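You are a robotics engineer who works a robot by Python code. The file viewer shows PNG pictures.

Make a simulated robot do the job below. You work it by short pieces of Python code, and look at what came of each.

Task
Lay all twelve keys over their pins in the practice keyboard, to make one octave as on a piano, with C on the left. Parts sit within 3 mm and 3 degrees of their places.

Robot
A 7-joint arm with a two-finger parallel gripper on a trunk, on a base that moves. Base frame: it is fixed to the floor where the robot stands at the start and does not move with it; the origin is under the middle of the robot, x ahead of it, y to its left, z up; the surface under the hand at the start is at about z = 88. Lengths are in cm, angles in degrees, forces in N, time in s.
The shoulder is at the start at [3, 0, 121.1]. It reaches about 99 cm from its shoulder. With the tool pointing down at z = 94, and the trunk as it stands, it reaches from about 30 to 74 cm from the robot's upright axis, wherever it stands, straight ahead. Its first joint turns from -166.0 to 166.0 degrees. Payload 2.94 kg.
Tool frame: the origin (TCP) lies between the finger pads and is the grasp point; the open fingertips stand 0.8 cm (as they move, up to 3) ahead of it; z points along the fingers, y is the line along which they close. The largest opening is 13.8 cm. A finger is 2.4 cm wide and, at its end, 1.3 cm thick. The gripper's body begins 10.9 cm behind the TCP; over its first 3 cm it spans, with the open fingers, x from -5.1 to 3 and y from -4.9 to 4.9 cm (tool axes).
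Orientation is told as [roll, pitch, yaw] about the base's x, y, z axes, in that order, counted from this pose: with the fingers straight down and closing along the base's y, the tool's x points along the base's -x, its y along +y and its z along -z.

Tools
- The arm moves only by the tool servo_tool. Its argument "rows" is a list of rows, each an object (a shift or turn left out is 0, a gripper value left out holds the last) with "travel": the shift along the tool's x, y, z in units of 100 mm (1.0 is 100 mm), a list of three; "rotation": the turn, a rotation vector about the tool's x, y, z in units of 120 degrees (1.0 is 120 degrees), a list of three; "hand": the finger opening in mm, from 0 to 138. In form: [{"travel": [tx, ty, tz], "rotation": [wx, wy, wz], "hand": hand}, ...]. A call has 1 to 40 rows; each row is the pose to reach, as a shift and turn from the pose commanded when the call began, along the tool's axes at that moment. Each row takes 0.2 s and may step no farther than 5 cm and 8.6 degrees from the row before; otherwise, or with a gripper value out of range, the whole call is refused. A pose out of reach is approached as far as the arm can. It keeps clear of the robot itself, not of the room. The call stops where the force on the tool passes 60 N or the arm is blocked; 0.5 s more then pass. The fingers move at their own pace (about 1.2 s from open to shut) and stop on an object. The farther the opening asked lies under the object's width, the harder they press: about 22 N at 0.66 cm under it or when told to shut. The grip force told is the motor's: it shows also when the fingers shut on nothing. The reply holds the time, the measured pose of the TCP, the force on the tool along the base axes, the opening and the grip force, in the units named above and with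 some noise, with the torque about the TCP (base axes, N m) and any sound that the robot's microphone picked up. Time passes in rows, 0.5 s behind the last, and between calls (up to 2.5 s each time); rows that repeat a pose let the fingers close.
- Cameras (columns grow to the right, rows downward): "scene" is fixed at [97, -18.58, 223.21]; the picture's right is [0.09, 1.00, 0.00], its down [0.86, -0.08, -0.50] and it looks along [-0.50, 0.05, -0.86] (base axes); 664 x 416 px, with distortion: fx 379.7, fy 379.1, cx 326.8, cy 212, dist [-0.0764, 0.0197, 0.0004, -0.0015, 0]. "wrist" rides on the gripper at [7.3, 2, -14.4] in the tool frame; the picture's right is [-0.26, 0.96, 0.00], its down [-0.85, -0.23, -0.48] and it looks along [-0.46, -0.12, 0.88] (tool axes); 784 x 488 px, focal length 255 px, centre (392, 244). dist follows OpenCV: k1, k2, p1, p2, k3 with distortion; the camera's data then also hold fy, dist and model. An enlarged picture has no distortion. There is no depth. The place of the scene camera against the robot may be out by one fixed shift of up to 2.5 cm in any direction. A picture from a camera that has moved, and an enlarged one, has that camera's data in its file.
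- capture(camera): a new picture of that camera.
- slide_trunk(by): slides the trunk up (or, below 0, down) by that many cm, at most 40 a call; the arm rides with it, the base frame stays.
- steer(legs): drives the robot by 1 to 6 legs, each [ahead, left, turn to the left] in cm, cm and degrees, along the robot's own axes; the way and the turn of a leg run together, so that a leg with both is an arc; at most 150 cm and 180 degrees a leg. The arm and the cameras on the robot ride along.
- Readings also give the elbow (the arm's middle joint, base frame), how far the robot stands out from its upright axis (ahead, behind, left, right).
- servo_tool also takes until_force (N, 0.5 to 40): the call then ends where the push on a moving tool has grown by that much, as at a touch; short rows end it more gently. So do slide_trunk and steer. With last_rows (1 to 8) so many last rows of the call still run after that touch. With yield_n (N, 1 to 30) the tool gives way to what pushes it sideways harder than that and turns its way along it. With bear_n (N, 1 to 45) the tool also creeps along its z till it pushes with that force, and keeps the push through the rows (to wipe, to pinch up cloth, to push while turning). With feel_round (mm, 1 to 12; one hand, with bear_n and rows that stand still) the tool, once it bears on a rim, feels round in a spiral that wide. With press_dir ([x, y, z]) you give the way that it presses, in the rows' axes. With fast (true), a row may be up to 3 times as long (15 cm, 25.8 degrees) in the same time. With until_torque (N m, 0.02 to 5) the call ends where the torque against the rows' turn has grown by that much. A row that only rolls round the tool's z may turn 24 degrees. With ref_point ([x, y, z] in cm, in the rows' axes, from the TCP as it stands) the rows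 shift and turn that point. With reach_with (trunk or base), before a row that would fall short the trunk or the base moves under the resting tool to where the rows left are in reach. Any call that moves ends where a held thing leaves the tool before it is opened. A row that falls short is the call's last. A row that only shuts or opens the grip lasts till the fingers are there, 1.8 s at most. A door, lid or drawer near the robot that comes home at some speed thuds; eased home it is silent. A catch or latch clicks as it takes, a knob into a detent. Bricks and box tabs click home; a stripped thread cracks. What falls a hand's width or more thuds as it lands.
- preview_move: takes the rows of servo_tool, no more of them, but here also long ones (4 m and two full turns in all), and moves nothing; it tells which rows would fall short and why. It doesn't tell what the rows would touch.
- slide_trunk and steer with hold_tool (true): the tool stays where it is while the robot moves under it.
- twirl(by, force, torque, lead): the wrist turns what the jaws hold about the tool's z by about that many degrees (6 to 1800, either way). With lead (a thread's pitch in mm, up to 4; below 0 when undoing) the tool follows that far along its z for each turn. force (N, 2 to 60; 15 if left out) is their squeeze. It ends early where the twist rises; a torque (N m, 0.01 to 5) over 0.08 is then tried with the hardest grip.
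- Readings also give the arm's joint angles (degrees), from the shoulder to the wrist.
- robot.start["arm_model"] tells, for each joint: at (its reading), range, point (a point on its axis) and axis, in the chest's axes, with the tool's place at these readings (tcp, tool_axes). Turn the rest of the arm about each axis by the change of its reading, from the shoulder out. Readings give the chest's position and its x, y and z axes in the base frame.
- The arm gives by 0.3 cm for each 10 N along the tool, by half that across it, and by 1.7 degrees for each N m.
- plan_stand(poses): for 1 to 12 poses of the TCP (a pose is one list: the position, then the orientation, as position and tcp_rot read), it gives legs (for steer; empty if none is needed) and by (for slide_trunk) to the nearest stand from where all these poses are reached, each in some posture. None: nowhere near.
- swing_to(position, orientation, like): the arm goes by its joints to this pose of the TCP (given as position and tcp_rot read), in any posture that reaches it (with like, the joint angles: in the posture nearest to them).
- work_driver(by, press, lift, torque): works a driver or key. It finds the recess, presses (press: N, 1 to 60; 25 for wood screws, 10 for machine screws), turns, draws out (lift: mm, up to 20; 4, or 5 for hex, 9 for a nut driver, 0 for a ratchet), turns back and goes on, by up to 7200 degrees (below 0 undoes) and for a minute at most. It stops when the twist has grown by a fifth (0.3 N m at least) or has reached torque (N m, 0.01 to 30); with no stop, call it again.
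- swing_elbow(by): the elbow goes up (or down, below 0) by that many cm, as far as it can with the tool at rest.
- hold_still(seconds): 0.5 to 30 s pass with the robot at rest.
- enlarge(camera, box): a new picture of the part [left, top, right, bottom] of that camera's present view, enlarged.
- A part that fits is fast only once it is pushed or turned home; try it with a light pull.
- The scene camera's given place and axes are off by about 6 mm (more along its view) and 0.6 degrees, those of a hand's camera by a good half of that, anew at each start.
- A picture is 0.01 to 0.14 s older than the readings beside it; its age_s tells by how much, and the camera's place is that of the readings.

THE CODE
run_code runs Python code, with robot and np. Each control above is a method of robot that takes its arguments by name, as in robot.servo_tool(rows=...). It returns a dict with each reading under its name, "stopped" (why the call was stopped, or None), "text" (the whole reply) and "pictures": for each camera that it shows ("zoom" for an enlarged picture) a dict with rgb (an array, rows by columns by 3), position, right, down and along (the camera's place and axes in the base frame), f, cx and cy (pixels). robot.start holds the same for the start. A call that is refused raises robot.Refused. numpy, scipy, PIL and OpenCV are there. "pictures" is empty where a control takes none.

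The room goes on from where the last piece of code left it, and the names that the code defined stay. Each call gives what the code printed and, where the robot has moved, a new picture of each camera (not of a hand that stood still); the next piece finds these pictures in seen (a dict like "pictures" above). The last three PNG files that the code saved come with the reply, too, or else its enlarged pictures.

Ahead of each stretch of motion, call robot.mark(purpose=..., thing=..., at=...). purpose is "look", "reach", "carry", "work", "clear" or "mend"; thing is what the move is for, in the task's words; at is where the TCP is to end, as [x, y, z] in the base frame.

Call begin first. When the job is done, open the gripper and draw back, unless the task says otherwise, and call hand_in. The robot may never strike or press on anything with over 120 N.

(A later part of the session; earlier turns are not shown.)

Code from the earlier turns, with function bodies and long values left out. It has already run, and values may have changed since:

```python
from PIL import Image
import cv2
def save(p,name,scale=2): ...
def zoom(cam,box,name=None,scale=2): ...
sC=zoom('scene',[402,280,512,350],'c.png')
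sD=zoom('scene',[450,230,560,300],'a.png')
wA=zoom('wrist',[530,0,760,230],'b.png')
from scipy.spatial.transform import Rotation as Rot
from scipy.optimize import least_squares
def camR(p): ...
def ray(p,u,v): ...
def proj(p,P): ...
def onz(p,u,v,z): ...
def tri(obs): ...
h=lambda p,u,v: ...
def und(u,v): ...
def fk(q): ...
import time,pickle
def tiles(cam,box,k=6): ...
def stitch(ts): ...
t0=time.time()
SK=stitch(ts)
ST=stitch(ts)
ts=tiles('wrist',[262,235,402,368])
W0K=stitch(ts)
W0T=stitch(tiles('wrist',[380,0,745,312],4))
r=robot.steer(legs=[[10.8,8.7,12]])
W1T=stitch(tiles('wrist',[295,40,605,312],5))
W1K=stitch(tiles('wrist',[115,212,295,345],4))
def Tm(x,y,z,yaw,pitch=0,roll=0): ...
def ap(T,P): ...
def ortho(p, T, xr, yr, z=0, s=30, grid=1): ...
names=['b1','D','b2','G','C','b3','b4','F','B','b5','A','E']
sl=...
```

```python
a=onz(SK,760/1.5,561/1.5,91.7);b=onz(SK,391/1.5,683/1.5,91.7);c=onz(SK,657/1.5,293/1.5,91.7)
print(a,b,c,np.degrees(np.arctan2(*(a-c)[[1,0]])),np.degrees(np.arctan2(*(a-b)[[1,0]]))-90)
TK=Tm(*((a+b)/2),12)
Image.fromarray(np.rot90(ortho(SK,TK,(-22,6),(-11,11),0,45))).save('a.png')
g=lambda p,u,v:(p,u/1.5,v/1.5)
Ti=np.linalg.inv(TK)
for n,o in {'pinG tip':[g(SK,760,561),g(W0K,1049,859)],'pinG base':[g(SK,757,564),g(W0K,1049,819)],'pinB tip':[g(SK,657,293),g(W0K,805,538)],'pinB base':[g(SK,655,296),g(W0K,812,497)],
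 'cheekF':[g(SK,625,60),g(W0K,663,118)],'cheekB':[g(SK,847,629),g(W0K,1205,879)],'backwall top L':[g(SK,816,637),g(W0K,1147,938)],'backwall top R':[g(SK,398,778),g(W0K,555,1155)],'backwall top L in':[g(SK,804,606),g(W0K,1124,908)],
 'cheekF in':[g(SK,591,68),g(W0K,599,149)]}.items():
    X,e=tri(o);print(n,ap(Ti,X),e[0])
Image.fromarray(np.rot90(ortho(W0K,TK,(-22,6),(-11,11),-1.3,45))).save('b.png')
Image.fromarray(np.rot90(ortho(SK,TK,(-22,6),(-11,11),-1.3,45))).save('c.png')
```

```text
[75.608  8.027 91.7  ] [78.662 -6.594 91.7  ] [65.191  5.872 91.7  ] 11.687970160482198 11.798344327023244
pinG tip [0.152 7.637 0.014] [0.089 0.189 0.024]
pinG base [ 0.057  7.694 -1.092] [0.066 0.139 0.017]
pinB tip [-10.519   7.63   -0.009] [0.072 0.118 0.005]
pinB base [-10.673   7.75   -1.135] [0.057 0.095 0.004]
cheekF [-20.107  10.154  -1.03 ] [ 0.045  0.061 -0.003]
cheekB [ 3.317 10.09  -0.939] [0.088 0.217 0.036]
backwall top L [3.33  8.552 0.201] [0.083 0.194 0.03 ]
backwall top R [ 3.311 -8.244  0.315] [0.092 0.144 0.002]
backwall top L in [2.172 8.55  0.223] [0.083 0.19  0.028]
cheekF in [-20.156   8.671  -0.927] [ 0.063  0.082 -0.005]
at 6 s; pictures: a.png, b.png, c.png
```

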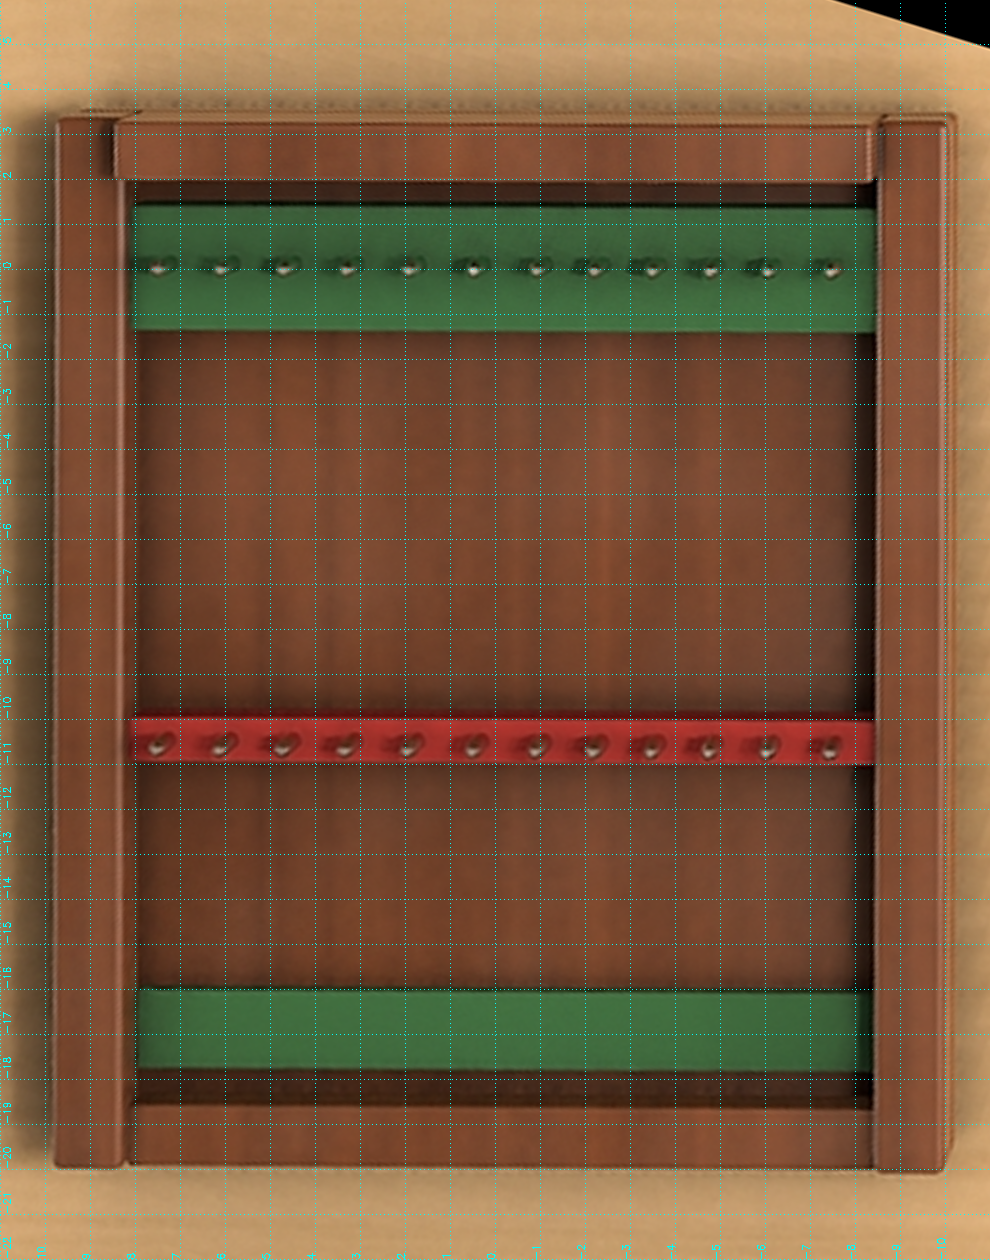

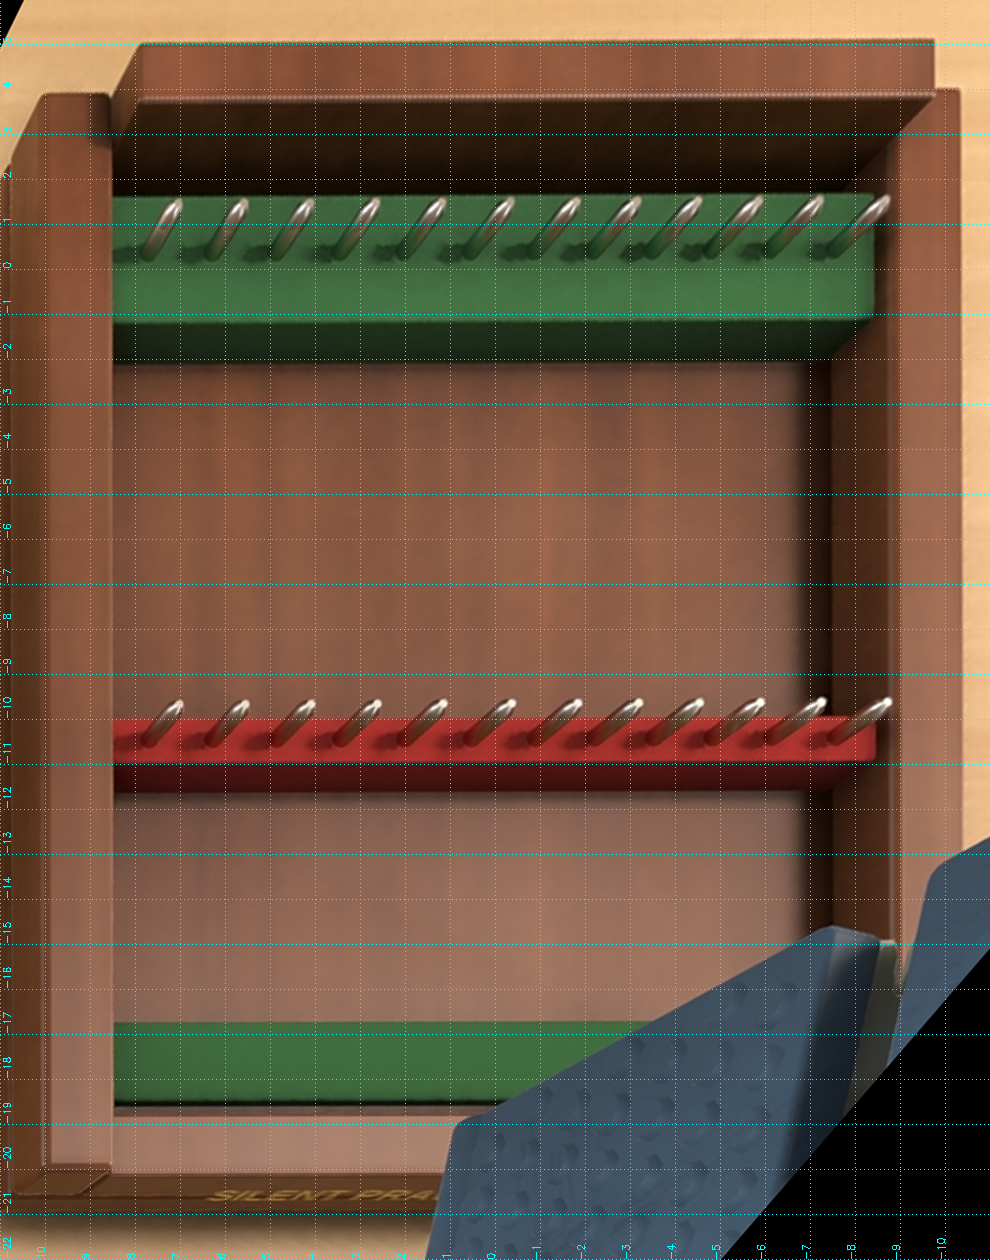

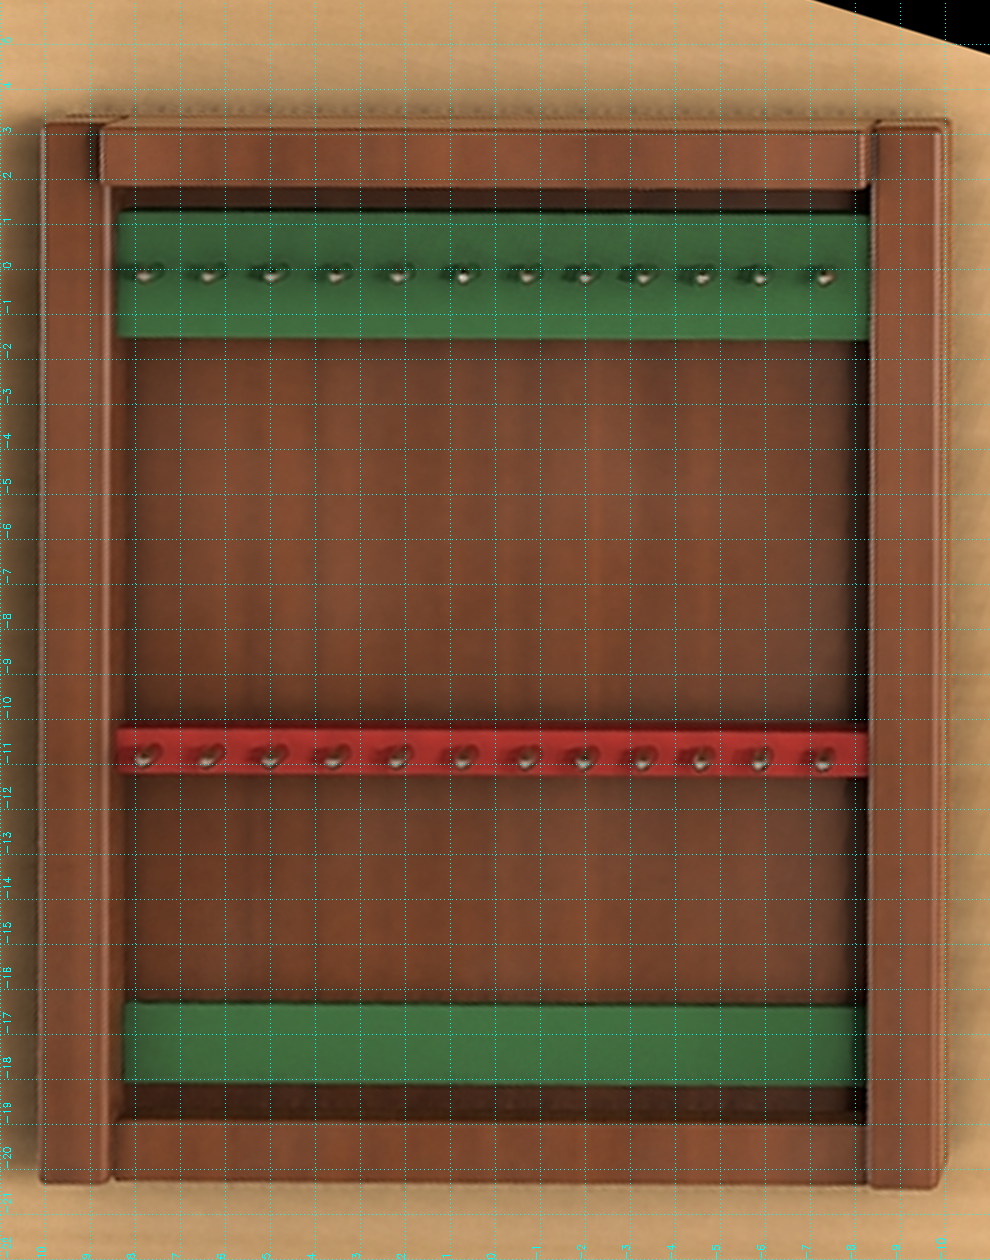

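```python
WH='CDEFGAB'
ORD=['C','C#','D','D#','E','F','F#','G','G#','A','A#','B']
FR=dict(zip(ORD,[.3,.9,1.5,2.1,2.7,3.3,3.9,4.45,5.0,5.55,6.1,6.7]))
P={};PR={}
def addp(n,v,s): P[n]=float(v);PR[n]=(float(v),s)
for n,v,s in [('H',1.8,.3),('th',.13,.1),('xb',1.47,.2),('xi',-4.3,.2),('xs',-13.45,.2),('xf',-18.5,.2),('w',1.33,.1),('wn',1.11,.1),('wh',2.27,.1),('wb',1.25,.1),('pit',2.345,.05),
 ('sa',.37,.05),('sb',.22,.05),('xk',-2.7,.2),('rk',.5,.1),('zk',1.9,.3),('xbf',-13.3,.2),('xc',-4.55,.2),('wc',1.05,.1),('hc',1.1,.3),('dy',0,.001),
 ('xp',-10.65,.2),('rp',.16,.03),('g0',-1.4,.2),('g1',1.4,.2),('rw',.5,.1),('zr',0,.05),('zf',-1.1,.3),('f0',-18.0,.5),('f1',-16.2,.5),('zff',-.95,.3),('yi',8.4,.2),('yo',9.95,.2),('zc',.3,.3),('x0',-20.2,.2),('x1',3.2,.2),('xw',1.95,.2),('zw',1.45,.3),('xsl',-18.9,.2),('zs',-0.05,.3),('zt',91,2)]: addp(n,v,s)
for n,(u,v) in zip(names,sl):
    X=onz(ST,u/1.5,v/1.5,91);addp(n+'.x',X[0],3);addp(n+'.y',X[1],3);addp(n+'.a',26,3)
for n,v in zip('xyza',[77.13,0.72,90.5,11.8]): addp('K.'+n,v,3)
for i in range(6):
    addp('sc%d'%i,0,1.5 if i<3 else .6);addp('wm%d'%i,0,.35 if i<3 else .35)
def T6(v):
    T=np.eye(4);T[:3,:3]=cv2.Rodrigues(np.radians(np.array(v[3:6],float)))[0];T[:3,3]=v[:3];return T
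def camT(p):
    T=np.eye(4);T[:3,:3]=camR(p);T[:3,3]=p['position'];return T
def g6(P,pre): return T6([P[pre+str(i)] for i in range(6)])
def vT(P,v):
    if v['cam']=='scene': return v['T0']@g6(P,'sc')
    return v['T0']@g6(P,'wm')@g6(P,v['name']+'.d')
def corr(p,T):
    q=dict(p);q.update(position=T[:3,3],right=T[:3,0],down=T[:3,1],along=T[:3,2]);return q
def piny(P,n): return (3.5-FR[n])*P['pit']
def cyl(x,y,r,z0,z1,c,wt,tag):
    d=np.array([c[0]-x,c[1]-y]);L=np.hypot(*d);d/=L;n=np.array([-d[1],d[0]]);s=min(r/L,.99);co=np.sqrt(1-s*s)
    return [((*(np.array([x,y])+r*(s*d+k*co*n)),z0),(*(np.array([x,y])+r*(s*d+k*co*n)),z1),wt,tag) for k in (1,-1)]
def geom(P,kind,c):
    E=[];B=[];H=P['H'];th=P['th'];xb=P['xb']
    def ex(x0,x1,y,z,wt,tag): E.append(((x0,y,z),(x1,y,z),wt,tag))
    def ey(x,y0,y1,z,wt,tag): E.append(((x,y0,z),(x,y1,z),wt,tag))
    def ez(x,y,z0,z1,wt,tag): E.append(((x,y,z0),(x,y,z1),wt,tag))
    if kind=='K':
        yi,yo,zf,zc,xp,rw,zr=[P[k] for k in ('yi','yo','zf','zc','xp','rw','zr')]
        B=[((P['g0'],-yi,zf),(P['g1'],yi,0)),((xp-rw,-yi,zf),(xp+rw,yi,zr)),((P['x0'],yi,-2.4),(P['x1'],yo,zc)),((P['x0'],-yo,-2.4),(P['x1'],-yi,zc)),((P['xw'],-yi,zf),(P['x1'],yi,P['zw'])),((P['x0'],-yi,zf),(P['xsl'],yi,P['zs']))]
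        for x,z,t in ((P['g0'],0,'g0'),(P['g1'],0,'g1'),(xp-rw,zr,'r0'),(xp+rw,zr,'r1'),(P['f0'],P['zff'],'f0'),(P['f1'],P['zff'],'f1')): ey(x,-yi+.2,yi-.2,z,1,t)
        for s in (1,-1):
            ex(P['x0']+.3,P['xw']-.3,s*yi,zc,0.7*(s*c[1]>yi),'cin')
            ex(P['x0']+.3,P['x1']-.3,s*yo,zc,0.7*(s*c[1]<yo),'cout')
            ey(P['x0'],s*yi,s*yo,zc,0.7*(c[0]>P['x0']),'cf');ey(P['x1'],s*yi,s*yo,zc,0.7*(c[0]<P['x1']),'cb')
        ey(P['x1'],-yi,yi,P['zw'],.7*(c[0]<P['x1']),'wb');ey(P['xw'],-yi,yi,P['zw'],.7*(c[0]>P['xw']),'wf')
        ey(P['x0'],-yi,yi,P['zs'],.7*(c[0]>P['x0']),'sf')
        for n in ORD:
            E+=cyl(0,piny(P,n),P['rp'],.1,.8,c,.7,'pin');E+=cyl(xp,piny(P,n),P['rp'],.1,.8,c,.7,'pin')
        return E,B
    sa,sb=P['sa'],P['sb']
    for s in (1,-1): ex(-sa,sa,s*sb,0,2,'slot');ey(s*sa,-sb,sb,0,2,'slot')
    w=(P['wb'] if kind=='b' else P['wn'] if kind in 'GA' else P['w'])/2
    ey(xb,-w,w,0,1.*(c[0]<xb),'back');ey(xb,-w,w,-H,1.*(c[0]>xb),'backb')
    for s in (1,-1): ez(xb,s*w,-H,0,.7*((c[0]>xb)!=(s*c[1]>w)),'backv')
    if kind=='b':
        xf=P['xbf'];wc=P['wc']/2;hc=P['hc'];xc=P['xc']
        B=[((xf,-w,-H),(xb,w,0)),((xf,-wc,0),(xc,wc,hc))]
        for s in (1,-1):
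            vis=s*c[1]>w
            ex(xc+.1,xb,s*w,0,.5 if vis else 1,'wtop');ex(xf,xb,s*w,-H,.6*vis,'bot')
            ex(xf+.4,xc-.3,s*wc,hc,.5*(s*c[1]<wc),'cap');ex(xf+.4,xc-.3,s*P.get('wc0',2*wc)/2,P.get('zc0',0),.5*(s*c[1]>wc),'capb')
            ez(xf,s*w,-H,0,.7*((c[0]<xf)!=vis),'frv')
        ey(xf,-w,w,-H,1.*(c[0]<xf),'frb')
        ey(xc,-wc+.15,wc-.15,hc,.7*(c[0]<xc),'capend');ey(P.get('xcf',xf),-wc+.15,wc-.15,hc,.7*(c[0]>xf+2),'capfr')
        return E,B
    xf,xs,xi=P['xf'],P['xs'],P['xi'];o=(FR[kind]-(WH.index(kind)+.5))*P['pit'];hw=P['wh']/2;rk=P['rk']
    B=[((xs,-w,-H),(xb,w,0)),((xs,-w,0),(xi,w,th)),((xf,o-hw,-H),(xs,o+hw,th)),((P['xk']-rk*.8,-rk*.8,0),(P['xk']+rk*.8,rk*.8,P['zk']))]
    for s in (1,-1):
        vis=s*c[1]>w;y=o+s*hw;vh=s*(c[1]-y)>0
        ex(xi+.2,xb,s*w,0,.5 if vis else 1,'wtop');ex(xs,xb,s*w,-H,.6*vis,'bot')
        ex(xs,xi,s*w,th,1.*(not vis),'ivt');ex(xs,xi,s*w,P.get('zi',0),.5*vis,'ivb')
        ex(xf,xs,y,th,1.*(not vh),'hdt');ex(xf,xs,y,P.get('zi',0),.5*vh,'hdb');ex(xf,xs,y,-H,.8*vh,'hbot')
        if abs(y)-w>.2: ey(xs,s*w,y,th,1.5*(c[0]<xs),'sh')
        ez(xf,y,-H,0,1.*((c[0]<xf)!=vh),'frv')
    ey(xf,o-hw,o+hw,th,1.5*(c[0]>xf),'frt');ey(xf,o-hw,o+hw,-H,1.*(c[0]<xf),'frb')
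    ey(xi,-w,w,th,1.5*(c[0]<xi),'ive');ey(xi,-w,w,0,1.*(c[0]>xi),'ive0')
    E+=cyl(P['xk'],0,rk,.7,P['zk']-.15,c,.5,'knob')
    a0=np.arctan2(-c[1],P['xk']-c[0])
    for da in (-.9,-.45,0,.45,.9):
        a=a0+da;q=np.array([P['xk']+(rk-.04)*np.cos(a),(rk-.04)*np.sin(a)]);t=.05*np.array([-np.sin(a),np.cos(a)])
        E.append(((*(q-t),P['zk']),(*(q+t),P['zk']),.5,'knobt'))
    return E,B
for n,v,s in [('zi',0,.1),('wc0',1.08,.1),('zc0',0,.03),('xcf',-13.3,.2)]: addp(n,v,s)
def kindof(o):
    b=o.split('@')[0]; return 'b' if b[0]=='b' else b
def objT(P,o):
    if o=='K': return Tm(P['K.x'],P['K.y'],P['K.z'],P['K.a'])
    if '@' in o: return OB[o]@g6(P,o+'.')
    return Tm(P[o+'.x'],P[o+'.y'],P['zt'],P[o+'.a'])
OB={};V={}
def addview(name,p,cam,objs,polys=(),sp=.05,sr=.08):
    v=dict(name=name,p=p,cam=cam,objs=list(objs),T0=camT(p),img=cv2.GaussianBlur(p['rgb'].astype(np.float32),(0,0),.7))
    m=(p['rgb'].max(2)==0).astype(np.uint8);m=cv2.morphologyEx(m,cv2.MORPH_OPEN,np.ones((1,101),np.uint8))|cv2.morphologyEx(m,cv2.MORPH_OPEN,np.ones((101,1),np.uint8))
    for po in polys:
        q=(np.array(po,float)-[392,244])*p['f']/254.8+[p['cx'],p['cy']];cv2.fillPoly(m,[q.astype(np.int32)],1)
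    m[[0,-1]]=1;m[:,[0,-1]]=1
    v['mask']=cv2.dilate(m,np.ones((13,13),np.uint8))
    if cam=='wrist':
        for i in range(6): addp(name+'.d%d'%i,0,sp if i<3 else sr)
    V[name]=v;return v
def pj(p,q): return np.stack([p['cx']+p['f']*q[:,0]/q[:,2],p['cy']+p['f']*q[:,1]/q[:,2]],-1)
def hit(c,X,lo,hi,sh):
    lo=np.array(lo)+sh;hi=np.array(hi)-sh;d=X-c;d[np.abs(d)<1e-9]=1e-9
    t0=(lo-c)/d;t1=(hi-c)/d;tn=np.minimum(t0,t1).max(1);tf=np.maximum(t0,t1).min(1)
    return (tn<tf)&(tn<1)&(tf>0)
def measure(v,Rcm,only=None,thr=5):
    p=v['p'];Tc=vT(P,v);G={}
    for o in v['objs']:
        T=objT(P,o);c=ap(np.linalg.inv(T),Tc[:3,3]);G[o]=(T,c,*geom(P,kindof(o),c))
    v['m']={}
    for o,(T,c,E,B) in G.items():
        if (only and o not in only) or o in v.get('skip',()): continue
        idx=[];tt=[]
        for i,(a,b,wt,tag) in enumerate(E):
            if wt<=0: continue
            L=np.linalg.norm(np.subtract(a,b));n=max(1,int(round(np.sqrt(L)*5)) if L<4 else int(L*1.5+4));mg=min(.1/L,.5)
            for t in (np.linspace(mg,1-mg,n) if L>.15 else [.5]): idx.append(i);tt.append(t)
        idx=np.array(idx);tt=np.array(tt);A=np.array([e[0] for e in E])[idx];Bq=np.array([e[1] for e in E])[idx];wt=np.array([e[2] for e in E],float)[idx]
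        X=A+(Bq-A)*tt[:,None];ok=np.ones(len(X),bool)
        kn=np.array([E[i][3].startswith('knob') for i in idx])
        for o2,(T2,c2,E2,B2) in G.items():
            X2=ap(np.linalg.inv(T2)@T,X)
            for j,(lo,hi) in enumerate(B2):
                isk=(j==3 and o2!='K')
                hh=hit(c2,X2,lo,hi,-.2 if isk else .03 if o2==o else -.06)
                ok&=~(hh&~(kn&(o2==o)))
        M=np.linalg.inv(Tc)@T;q=ap(M,X);uv=pj(p,q);tg=pj(p,ap(M,X+(Bq-A)*.01))-uv;tg/=np.linalg.norm(tg,axis=1)[:,None]+1e-12;nn=np.stack([-tg[:,1],tg[:,0]],1)
        Hh,Ww=v['mask'].shape;ok&=(q[:,2]>1)&(uv[:,0]>1)&(uv[:,0]<Ww-1)&(uv[:,1]>1)&(uv[:,1]<Hh-1)
        ok[ok]&=v['mask'][uv[ok,1].astype(int),uv[ok,0].astype(int)]==0
        if ok.sum()<3: continue
        idx,tt,wt,uv,tg,nn,q=[z[ok] for z in (idx,tt,wt,uv,tg,nn,q)]
        Rp=np.maximum(Rcm*p['f']/q[:,2],1.8);Rm=np.ceil(Rp.max())+1;ss=np.arange(-Rm,Rm+.01,.25)
        prof=0
        for k in (-2,-1,0,1,2):
            S=uv[:,None]+nn[:,None]*ss[None,:,None]+k*tg[:,None]-.5
            prof=prof+cv2.remap(v['img'],S[...,0].astype(np.float32),S[...,1].astype(np.float32),cv2.INTER_CUBIC,borderMode=cv2.BORDER_REPLICATE)/5
        gm=np.zeros(prof.shape[:2]);gm[:,3:-3]=np.linalg.norm(prof[:,6:]-prof[:,:-6],axis=2)/1.5
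        pk=np.zeros_like(gm,bool);pk[:,4:-4]=(gm[:,4:-4]>=gm[:,3:-5])&(gm[:,4:-4]>gm[:,5:-3])
        sc_=np.sqrt(gm)*pk*(np.abs(ss)[None]<=Rp[:,None])*np.exp(-.5*(ss[None]/Rp[:,None]/.8)**2)
        j=np.clip(sc_.argmax(1),1,len(ss)-2);ar=np.arange(len(j));g0,g1,g2=gm[ar,j-1],gm[ar,j],gm[ar,j+1]
        s=ss[j]+.25*np.clip(.5*(g0-g2)/(g0-2*g1+g2-1e-9),-1,1);k=(sc_[ar,j]>0)&(g1>thr)
        sig=np.hypot(.5,.008*p['f']/q[:,2])
        v['m'][o]=dict(idx=idx[k],t=tt[k],uv=(uv+nn*s[:,None])[k],n=nn[k],w=(wt*np.minimum(1,g1/20)/sig)[k],c=c,tag=np.array([E[i][3] for i in idx[k]]),sc=(q[:,2]/p['f'])[k],n0=len(k))
SHAPE=[k for k in P if '.' not in k and k[:2] not in('sc','wm') and k not in('zt','dy')]
def locpts(P,o,m):
    E,_=geom(P,kindof(o),m['c']);A=np.array([e[0] for e in E])[m['idx']];B=np.array([e[1] for e in E])[m['idx']];return A+(B-A)*m['t'][:,None]
def resid(P,v,reshape=False,raw=False):
    Ti=np.linalg.inv(vT(P,v));out=[]
    for o,m in v['m'].items():
        X=locpts(P,o,m) if reshape else m['X']
        e=((pj(v['p'],ap(Ti@objT(P,o),X))-m['uv'])*m['n']).sum(1)
        out.append(e*(m['sc'] if raw else m['w']))
    return np.concatenate(out) if out else np.zeros(0)
def solve(vs,free,it=3):
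    for _ in range(it):
        A=np.diag([1/PR[k][1]**2 for k in free]);b=np.array([(PR[k][0]-P[k])/PR[k][1]**2 for k in free]);JJ=[]
        for v in vs:
            for o,m in v['m'].items(): m['X']=locpts(P,o,m)
            r0=resid(P,v);J=np.zeros((len(r0),len(free)))
            for i,k in enumerate(free):
                if '.' in k:
                    pre=k.rsplit('.',1)[0]
                    if pre!=v['name'] and pre not in v['m']: continue
                Q=dict(P);Q[k]+=1e-4;J[:,i]=(resid(Q,v,k in SHAPE)-r0)/1e-4
            JJ.append((J,r0))
        J=np.vstack([j for j,_ in JJ]);r0=np.concatenate([x for _,x in JJ]);dx=np.zeros(len(free))
        for _ in range(6):
            e=r0+J@dx;cs=max(1.2,1.5*np.median(np.abs(e)));w=.25/(1+(e/cs)**2)
            AA=A+J.T@(J*w[:,None]);dx=np.linalg.solve(AA,b-J.T@(w*r0))
        for k,d in zip(free,dx): P[k]+=d
    for v in vs:
        for o,m in v['m'].items(): m['X']=locpts(P,o,m)
    return dict(zip(free,np.sqrt(np.diag(np.linalg.inv(AA)))))
def draw(v,name,s=1,crop=None):
    im=cv2.resize(v['p']['rgb'],None,fx=s,fy=s,interpolation=cv2.INTER_AREA if s<1 else cv2.INTER_CUBIC);Ti=np.linalg.inv(vT(P,v))
    for o,m in v['m'].items():
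        uv=pj(v['p'],ap(Ti@objT(P,o),locpts(P,o,m)))
        for a,b in zip(uv,m['uv']):
            a=tuple(int(x) for x in (a*s-.5)*16);b=tuple(int(x) for x in (b*s-.5)*16)
            cv2.line(im,a,b,(255,0,255),1,cv2.LINE_AA,4);cv2.circle(im,a,20,(0,255,255),-1,cv2.LINE_AA,4)
    if crop: im=im[int(crop[1]*s):int(crop[3]*s),int(crop[0]*s):int(crop[2]*s)]
    Image.fromarray(im).save(name)
OPEN=[[(262,243),(283,240),(300,272),(238,365),(250,410),(190,430),(150,345),(200,320),(216,278),(246,266)],[(494,183),(522,183),(530,194),(578,196),(578,218),(600,232),(664,234),(660,280),(620,365),(540,370),(562,297),(494,232)]]
addview('ST',ST,'scene',names);addview('SK',SK,'scene',['K'])
addview('W0T',W0T,'wrist',names,OPEN);addview('W0K',W0K,'wrist',['K'],OPEN);V['W0K']['name']='W0T'
addview('W1T',W1T,'wrist',names,OPEN);addview('W1K',W1K,'wrist',['K'],OPEN);V['W1K']['name']='W1T'
# start values from points
obs=[('ST',ST,n,(0,0,0),(u/1.5,v/1.5)) for n,(u,v) in zip(names,sl)]
obs+=[('W1T',W1T,n,(0,0,0),uv) for n,uv in dict(b1=(310,1292),D=(394,1249),b2=(481,1205),G=(573,1160),C=(668,1113),b3=(768,1064),b4=(871,1013),F=(979,960),E=(1464,722)).items()]
obs+=[('W0T',wA,n,(0,0,0),(u/2,v/2)) for n,(u,v) in dict(E=(1300,607),A=(1171,687),F=(828,898),B=(935,832),b5=(1049,762)).items()]
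obs+=[('ST',sD,'E',(-18.5,1.6,.13),(669/2,20)),('W0T',wA,'E',(-18.5,1.6,.13),(618,8)),('W1T',W1T,'E',(-18.5,1.6,.13),(1383,43)),('W1T',W1T,'D',(-18.5,-1.13,.13),(51,874)),('ST',sC,'D',(-18.5,1.13,.13),(170,18))]
obs+=[('SK',SK,'K',X,(u/1.5,v/1.5)) for X,(u,v) in [((0,7.5,1.15),(760,561)),((0,-7.5,1.15),(391,683)),((-10.65,7.5,1.15),(657,293))]]
obs+=[('W0K',W0K,'K',X,(u/1.5,v/1.5)) for X,(u,v) in [((0,7.5,1.15),(1049,859)),((0,-7.5,1.15),(510,1063)),((-10.65,7.5,1.15),(805,538)),((-10.65,-7.5,1.15),(233,778))]]
fr=[k for k in P if k not in SHAPE]
def f_(x):
    Q=dict(P);Q.update(zip(fr,x))
    return np.concatenate([pj(p,ap(np.linalg.inv(vT(Q,V[vn]))@objT(Q,o),[X]))[0]-uv for vn,p,o,X,uv in obs]+[[(Q[k]-PR[k][0])/PR[k][1] for k in fr]])
s=least_squares(f_,[P[k] for k in fr]);P.update(zip(fr,s.x));print(np.abs(s.fun).max())
vs=list(V.values())
for R in (.25,.15,.1,.07):
    for v in vs: measure(v,R)
    sd=solve(vs,list(P),2);print(R,[round(np.median(np.abs(resid(P,v,raw=True))),4) for v in vs])
print({k:(round(P[k],3),round(sd[k],3)) for k in P})
draw(V['W1T'],'a.png');draw(V['W0K'],'b.png',1.5);draw(V['ST'],'c.png',1.7)
```

```text
1.0200456150101047
0.25 [np.float64(0.0094), np.float64(0.0106), np.float64(0.0082), np.float64(0.0083), np.float64(0.006), np.float64(0.0113)]
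0.15 [np.float64(0.009), np.float64(0.0083), np.float64(0.0075), np.float64(0.0059), np.float64(0.0054), np.float64(0.0088)]
0.1 [np.float64(0.0089), np.float64(0.0078), np.float64(0.0072), np.float64(0.0059), np.float64(0.005), np.float64(0.0081)]
0.07 [np.float64(0.0092), np.float64(0.008), np.float64(0.0073), np.float64(0.0057), np.float64(0.0053), np.float64(0.0085)]
{'H': (np.float64(1.549), np.float64(0.01)), 'th': (np.float64(0.174), np.float64(0.007)), 'xb': (np.float64(1.468), np.float64(0.007)), 'xi': (np.float64(-4.291), np.float64(0.016)), 'xs': (np.float64(-13.411), np.float64(0.046)), 'xf': (np.float64(-18.445), np.float64(0.063)), 'w': (np.float64(1.347), np.float64(0.006)), 'wn': (np.float64(1.125), np.float64(0.008)), 'wh': (np.float64(2.246), np.float64(0.009)), 'wb': (np.float64(1.252), np.float64(0.007)), 'pit': (np.float64(2.332), np.float64(0.009)), 'sa': (np.float64(0.355), np.float64(0.003)), 'sb': (np.float64(0.209), np.float64(0.002)), 'xk': (np.float64(-2.691), np.float64(0.013)), 'rk': (np.float64(0.512), np.float64(0.006)), 'zk': (np.float64(1.926), np.float64(0.02)), 'xbf': (np.float64(-13.215), np.float64(0.046)), 'xc': (np.float64(-4.522), np.float64(0.026)), 'wc': (np.float64(1.127), np.float64(0.025)), 'hc': (np.float64(1.172), np.float64(0.029)), 'dy': (np.float64(0.0), np.float64(0.001)), 'xp': (np.float64(-10.667), np.float64(0.038)), 'rp': (np.float64(0.184), np.float64(0.004)), 'g0': (np.float64(-1.51), np.float64(0.017)), 'g1': (np.float64(1.249), np.float64(0.017)), 'rw': (np.float64(0.485), np.float64(0.005)), 'zr': (np.float64(0.005), np.float64(0.016)), 'zf': (np.float64(-1.1), np.float64(0.3)), 'f0': (np.float64(-18.191), np.float64(0.064)), 'f1': (np.float64(-16.099), np.float64(0.077)), 'zff': (np.float64(-0.771), np.float64(0.03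)), 'yi': (np.float64(8.373), np.float64(0.032)), 'yo': (np.float64(9.943), np.float64(0.042)), 'zc': (np.float64(0.326), np.float64(0.032)), 'x0': (np.float64(-20.184), np.float64(0.075)), 'x1': (np.float64(3.203), np.float64(0.037)), 'xw': (np.float64(1.974), np.float64(0.023)), 'zw': (np.float64(1.4), np.float64(0.04)), 'xsl': (np.float64(-18.9), np.float64(0.2)), 'zs': (np.float64(0.044), np.float64(0.112)), 'zt': (np.float64(91.846), np.float64(0.364)), 'b1.x': (np.float64(72.638), np.float64(0.326)), 'b1.y': (np.float64(27.428), np.float64(0.335)), 'b1.a': (np.float64(26.203), np.float64(0.22)), 'D.x': (np.float64(70.814), np.float64(0.321)), 'D.y': (np.float64(30.886), np.float64(0.33)), 'D.a': (np.float64(26.271), np.float64(0.213)), 'b2.x': (np.float64(69.1), np.float64(0.317)), 'b2.y': (np.float64(34.363), np.float64(0.325)), 'b2.a': (np.float64(26.253), np.float64(0.217)), 'G.x': (np.float64(67.385), np.float64(0.313)), 'G.y': (np.float64(37.837), np.float64(0.321)), 'G.a': (np.float64(26.246), np.float64(0.212)), 'C.x': (np.float64(65.671), np.float64(0.31)), 'C.y': (np.float64(41.311), np.float64(0.318)), 'C.a': (np.float64(26.202), np.float64(0.212)), 'b3.x': (np.float64(63.957), np.float64(0.307)), 'b3.y': (np.float64(44.789), np.float64(0.314)), 'b3.a': (np.float64(26.278), np.float64(0.217)), 'b4.x': (np.float64(62.241), np.float64(0.305)), 'b4.y': (np.float64(48.264), np.float64(0.312)), 'b4.a': (np.float64(26.298), np.float64(0.215)), 'F.x': (np.float64(60.529), np.float64(0.304)), 'F.y': (np.float64(51.738), np.float64(0.31)), 'F.a': (np.float64(26.192), np.float64(0.211)), 'B.x': (np.float64(58.814), np.float64(0.303)), 'B.y': (np.float64(55.216), np.float64(0.309)), 'B.a': (np.float64(26.319), np.float64(0.212)), 'b5.x': (np.float64(57.103), np.float64(0.303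)), 'b5.y': (np.float64(58.686), np.float64(0.308)), 'b5.a': (np.float64(26.28), np.float64(0.217)), 'A.x': (np.float64(55.386), np.float64(0.303)), 'A.y': (np.float64(62.16), np.float64(0.308)), 'A.a': (np.float64(26.257), np.float64(0.212)), 'E.x': (np.float64(53.672), np.float64(0.305)), 'E.y': (np.float64(65.637), np.float64(0.308)), 'E.a': (np.float64(26.297), np.float64(0.212)), 'K.x': (np.float64(76.979), np.float64(0.359)), 'K.y': (np.float64(1.275), np.float64(0.366)), 'K.z': (np.float64(91.026), np.float64(0.366)), 'K.a': (np.float64(11.93), np.float64(0.213)), 'sc0': (np.float64(-0.219), np.float64(0.454)), 'wm0': (np.float64(-0.056), np.float64(0.268)), 'sc1': (np.float64(0.657), np.float64(0.346)), 'wm1': (np.float64(0.21), np.float64(0.281)), 'sc2': (np.float64(0.135), np.float64(0.538)), 'wm2': (np.float64(0.123), np.float64(0.321)), 'sc3': (np.float64(0.333), np.float64(0.045)), 'wm3': (np.float64(0.044), np.float64(0.066)), 'sc4': (np.float64(0.258), np.float64(0.114)), 'wm4': (np.float64(0.176), np.float64(0.114)), 'sc5': (np.float64(-0.322), np.float64(0.183)), 'wm5': (np.float64(0.262), np.float64(0.189)), 'zi': (np.float64(0.071), np.float64(0.01)), 'wc0': (np.float64(1.067), np.float64(0.022)), 'zc0': (np.float64(0.004), np.float64(0.023)), 'xcf': (np.float64(-13.111), np.float64(0.05)), 'W0T.d0': (np.float64(-0.026), np.float64(0.045)), 'W0T.d1': (np.float64(0.002), np.float64(0.044)), 'W0T.d2': (np.float64(-0.001), np.float64(0.038)), 'W0T.d3': (np.float64(-0.022), np.float64(0.058)), 'W0T.d4': (np.float64(0.02), np.float64(0.057)), 'W0T.d5': (np.float64(-0.046), np.float64(0.056)), 'W0K.d0': (np.float64(0.0), np.float64(0.05)), 'W0K.d1': (np.float64(0.0), np.float64(0.05)), 'W0K.d2': (np.float64(0.0), np.float64(0.05)), 'W0K.d3': (np.float64(0.0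), np.float64(0.08)), 'W0K.d4': (np.float64(0.0), np.float64(0.08)), 'W0K.d5': (np.float64(0.0), np.float64(0.08)), 'W1T.d0': (np.float64(0.025), np.float64(0.045)), 'W1T.d1': (np.float64(0.002), np.float64(0.044)), 'W1T.d2': (np.float64(0.004), np.float64(0.038)), 'W1T.d3': (np.float64(0.024), np.float64(0.058)), 'W1T.d4': (np.float64(-0.011), np.float64(0.057)), 'W1T.d5': (np.float64(0.059), np.float64(0.056)), 'W1K.d0': (np.float64(0.0), np.float64(0.05)), 'W1K.d1': (np.float64(0.0), np.float64(0.05)), 'W1K.d2': (np.float64(0.0), np.float64(0.05)), 'W1K.d3': (np.float64(0.0), np.float64(0.08)), 'W1K.d4': (np.float64(0.0), np.float64(0.08)), 'W1K.d5': (np.float64(0.0), np.float64(0.08))}
at 6 s; pictures: a.png, b.png, c.png
```

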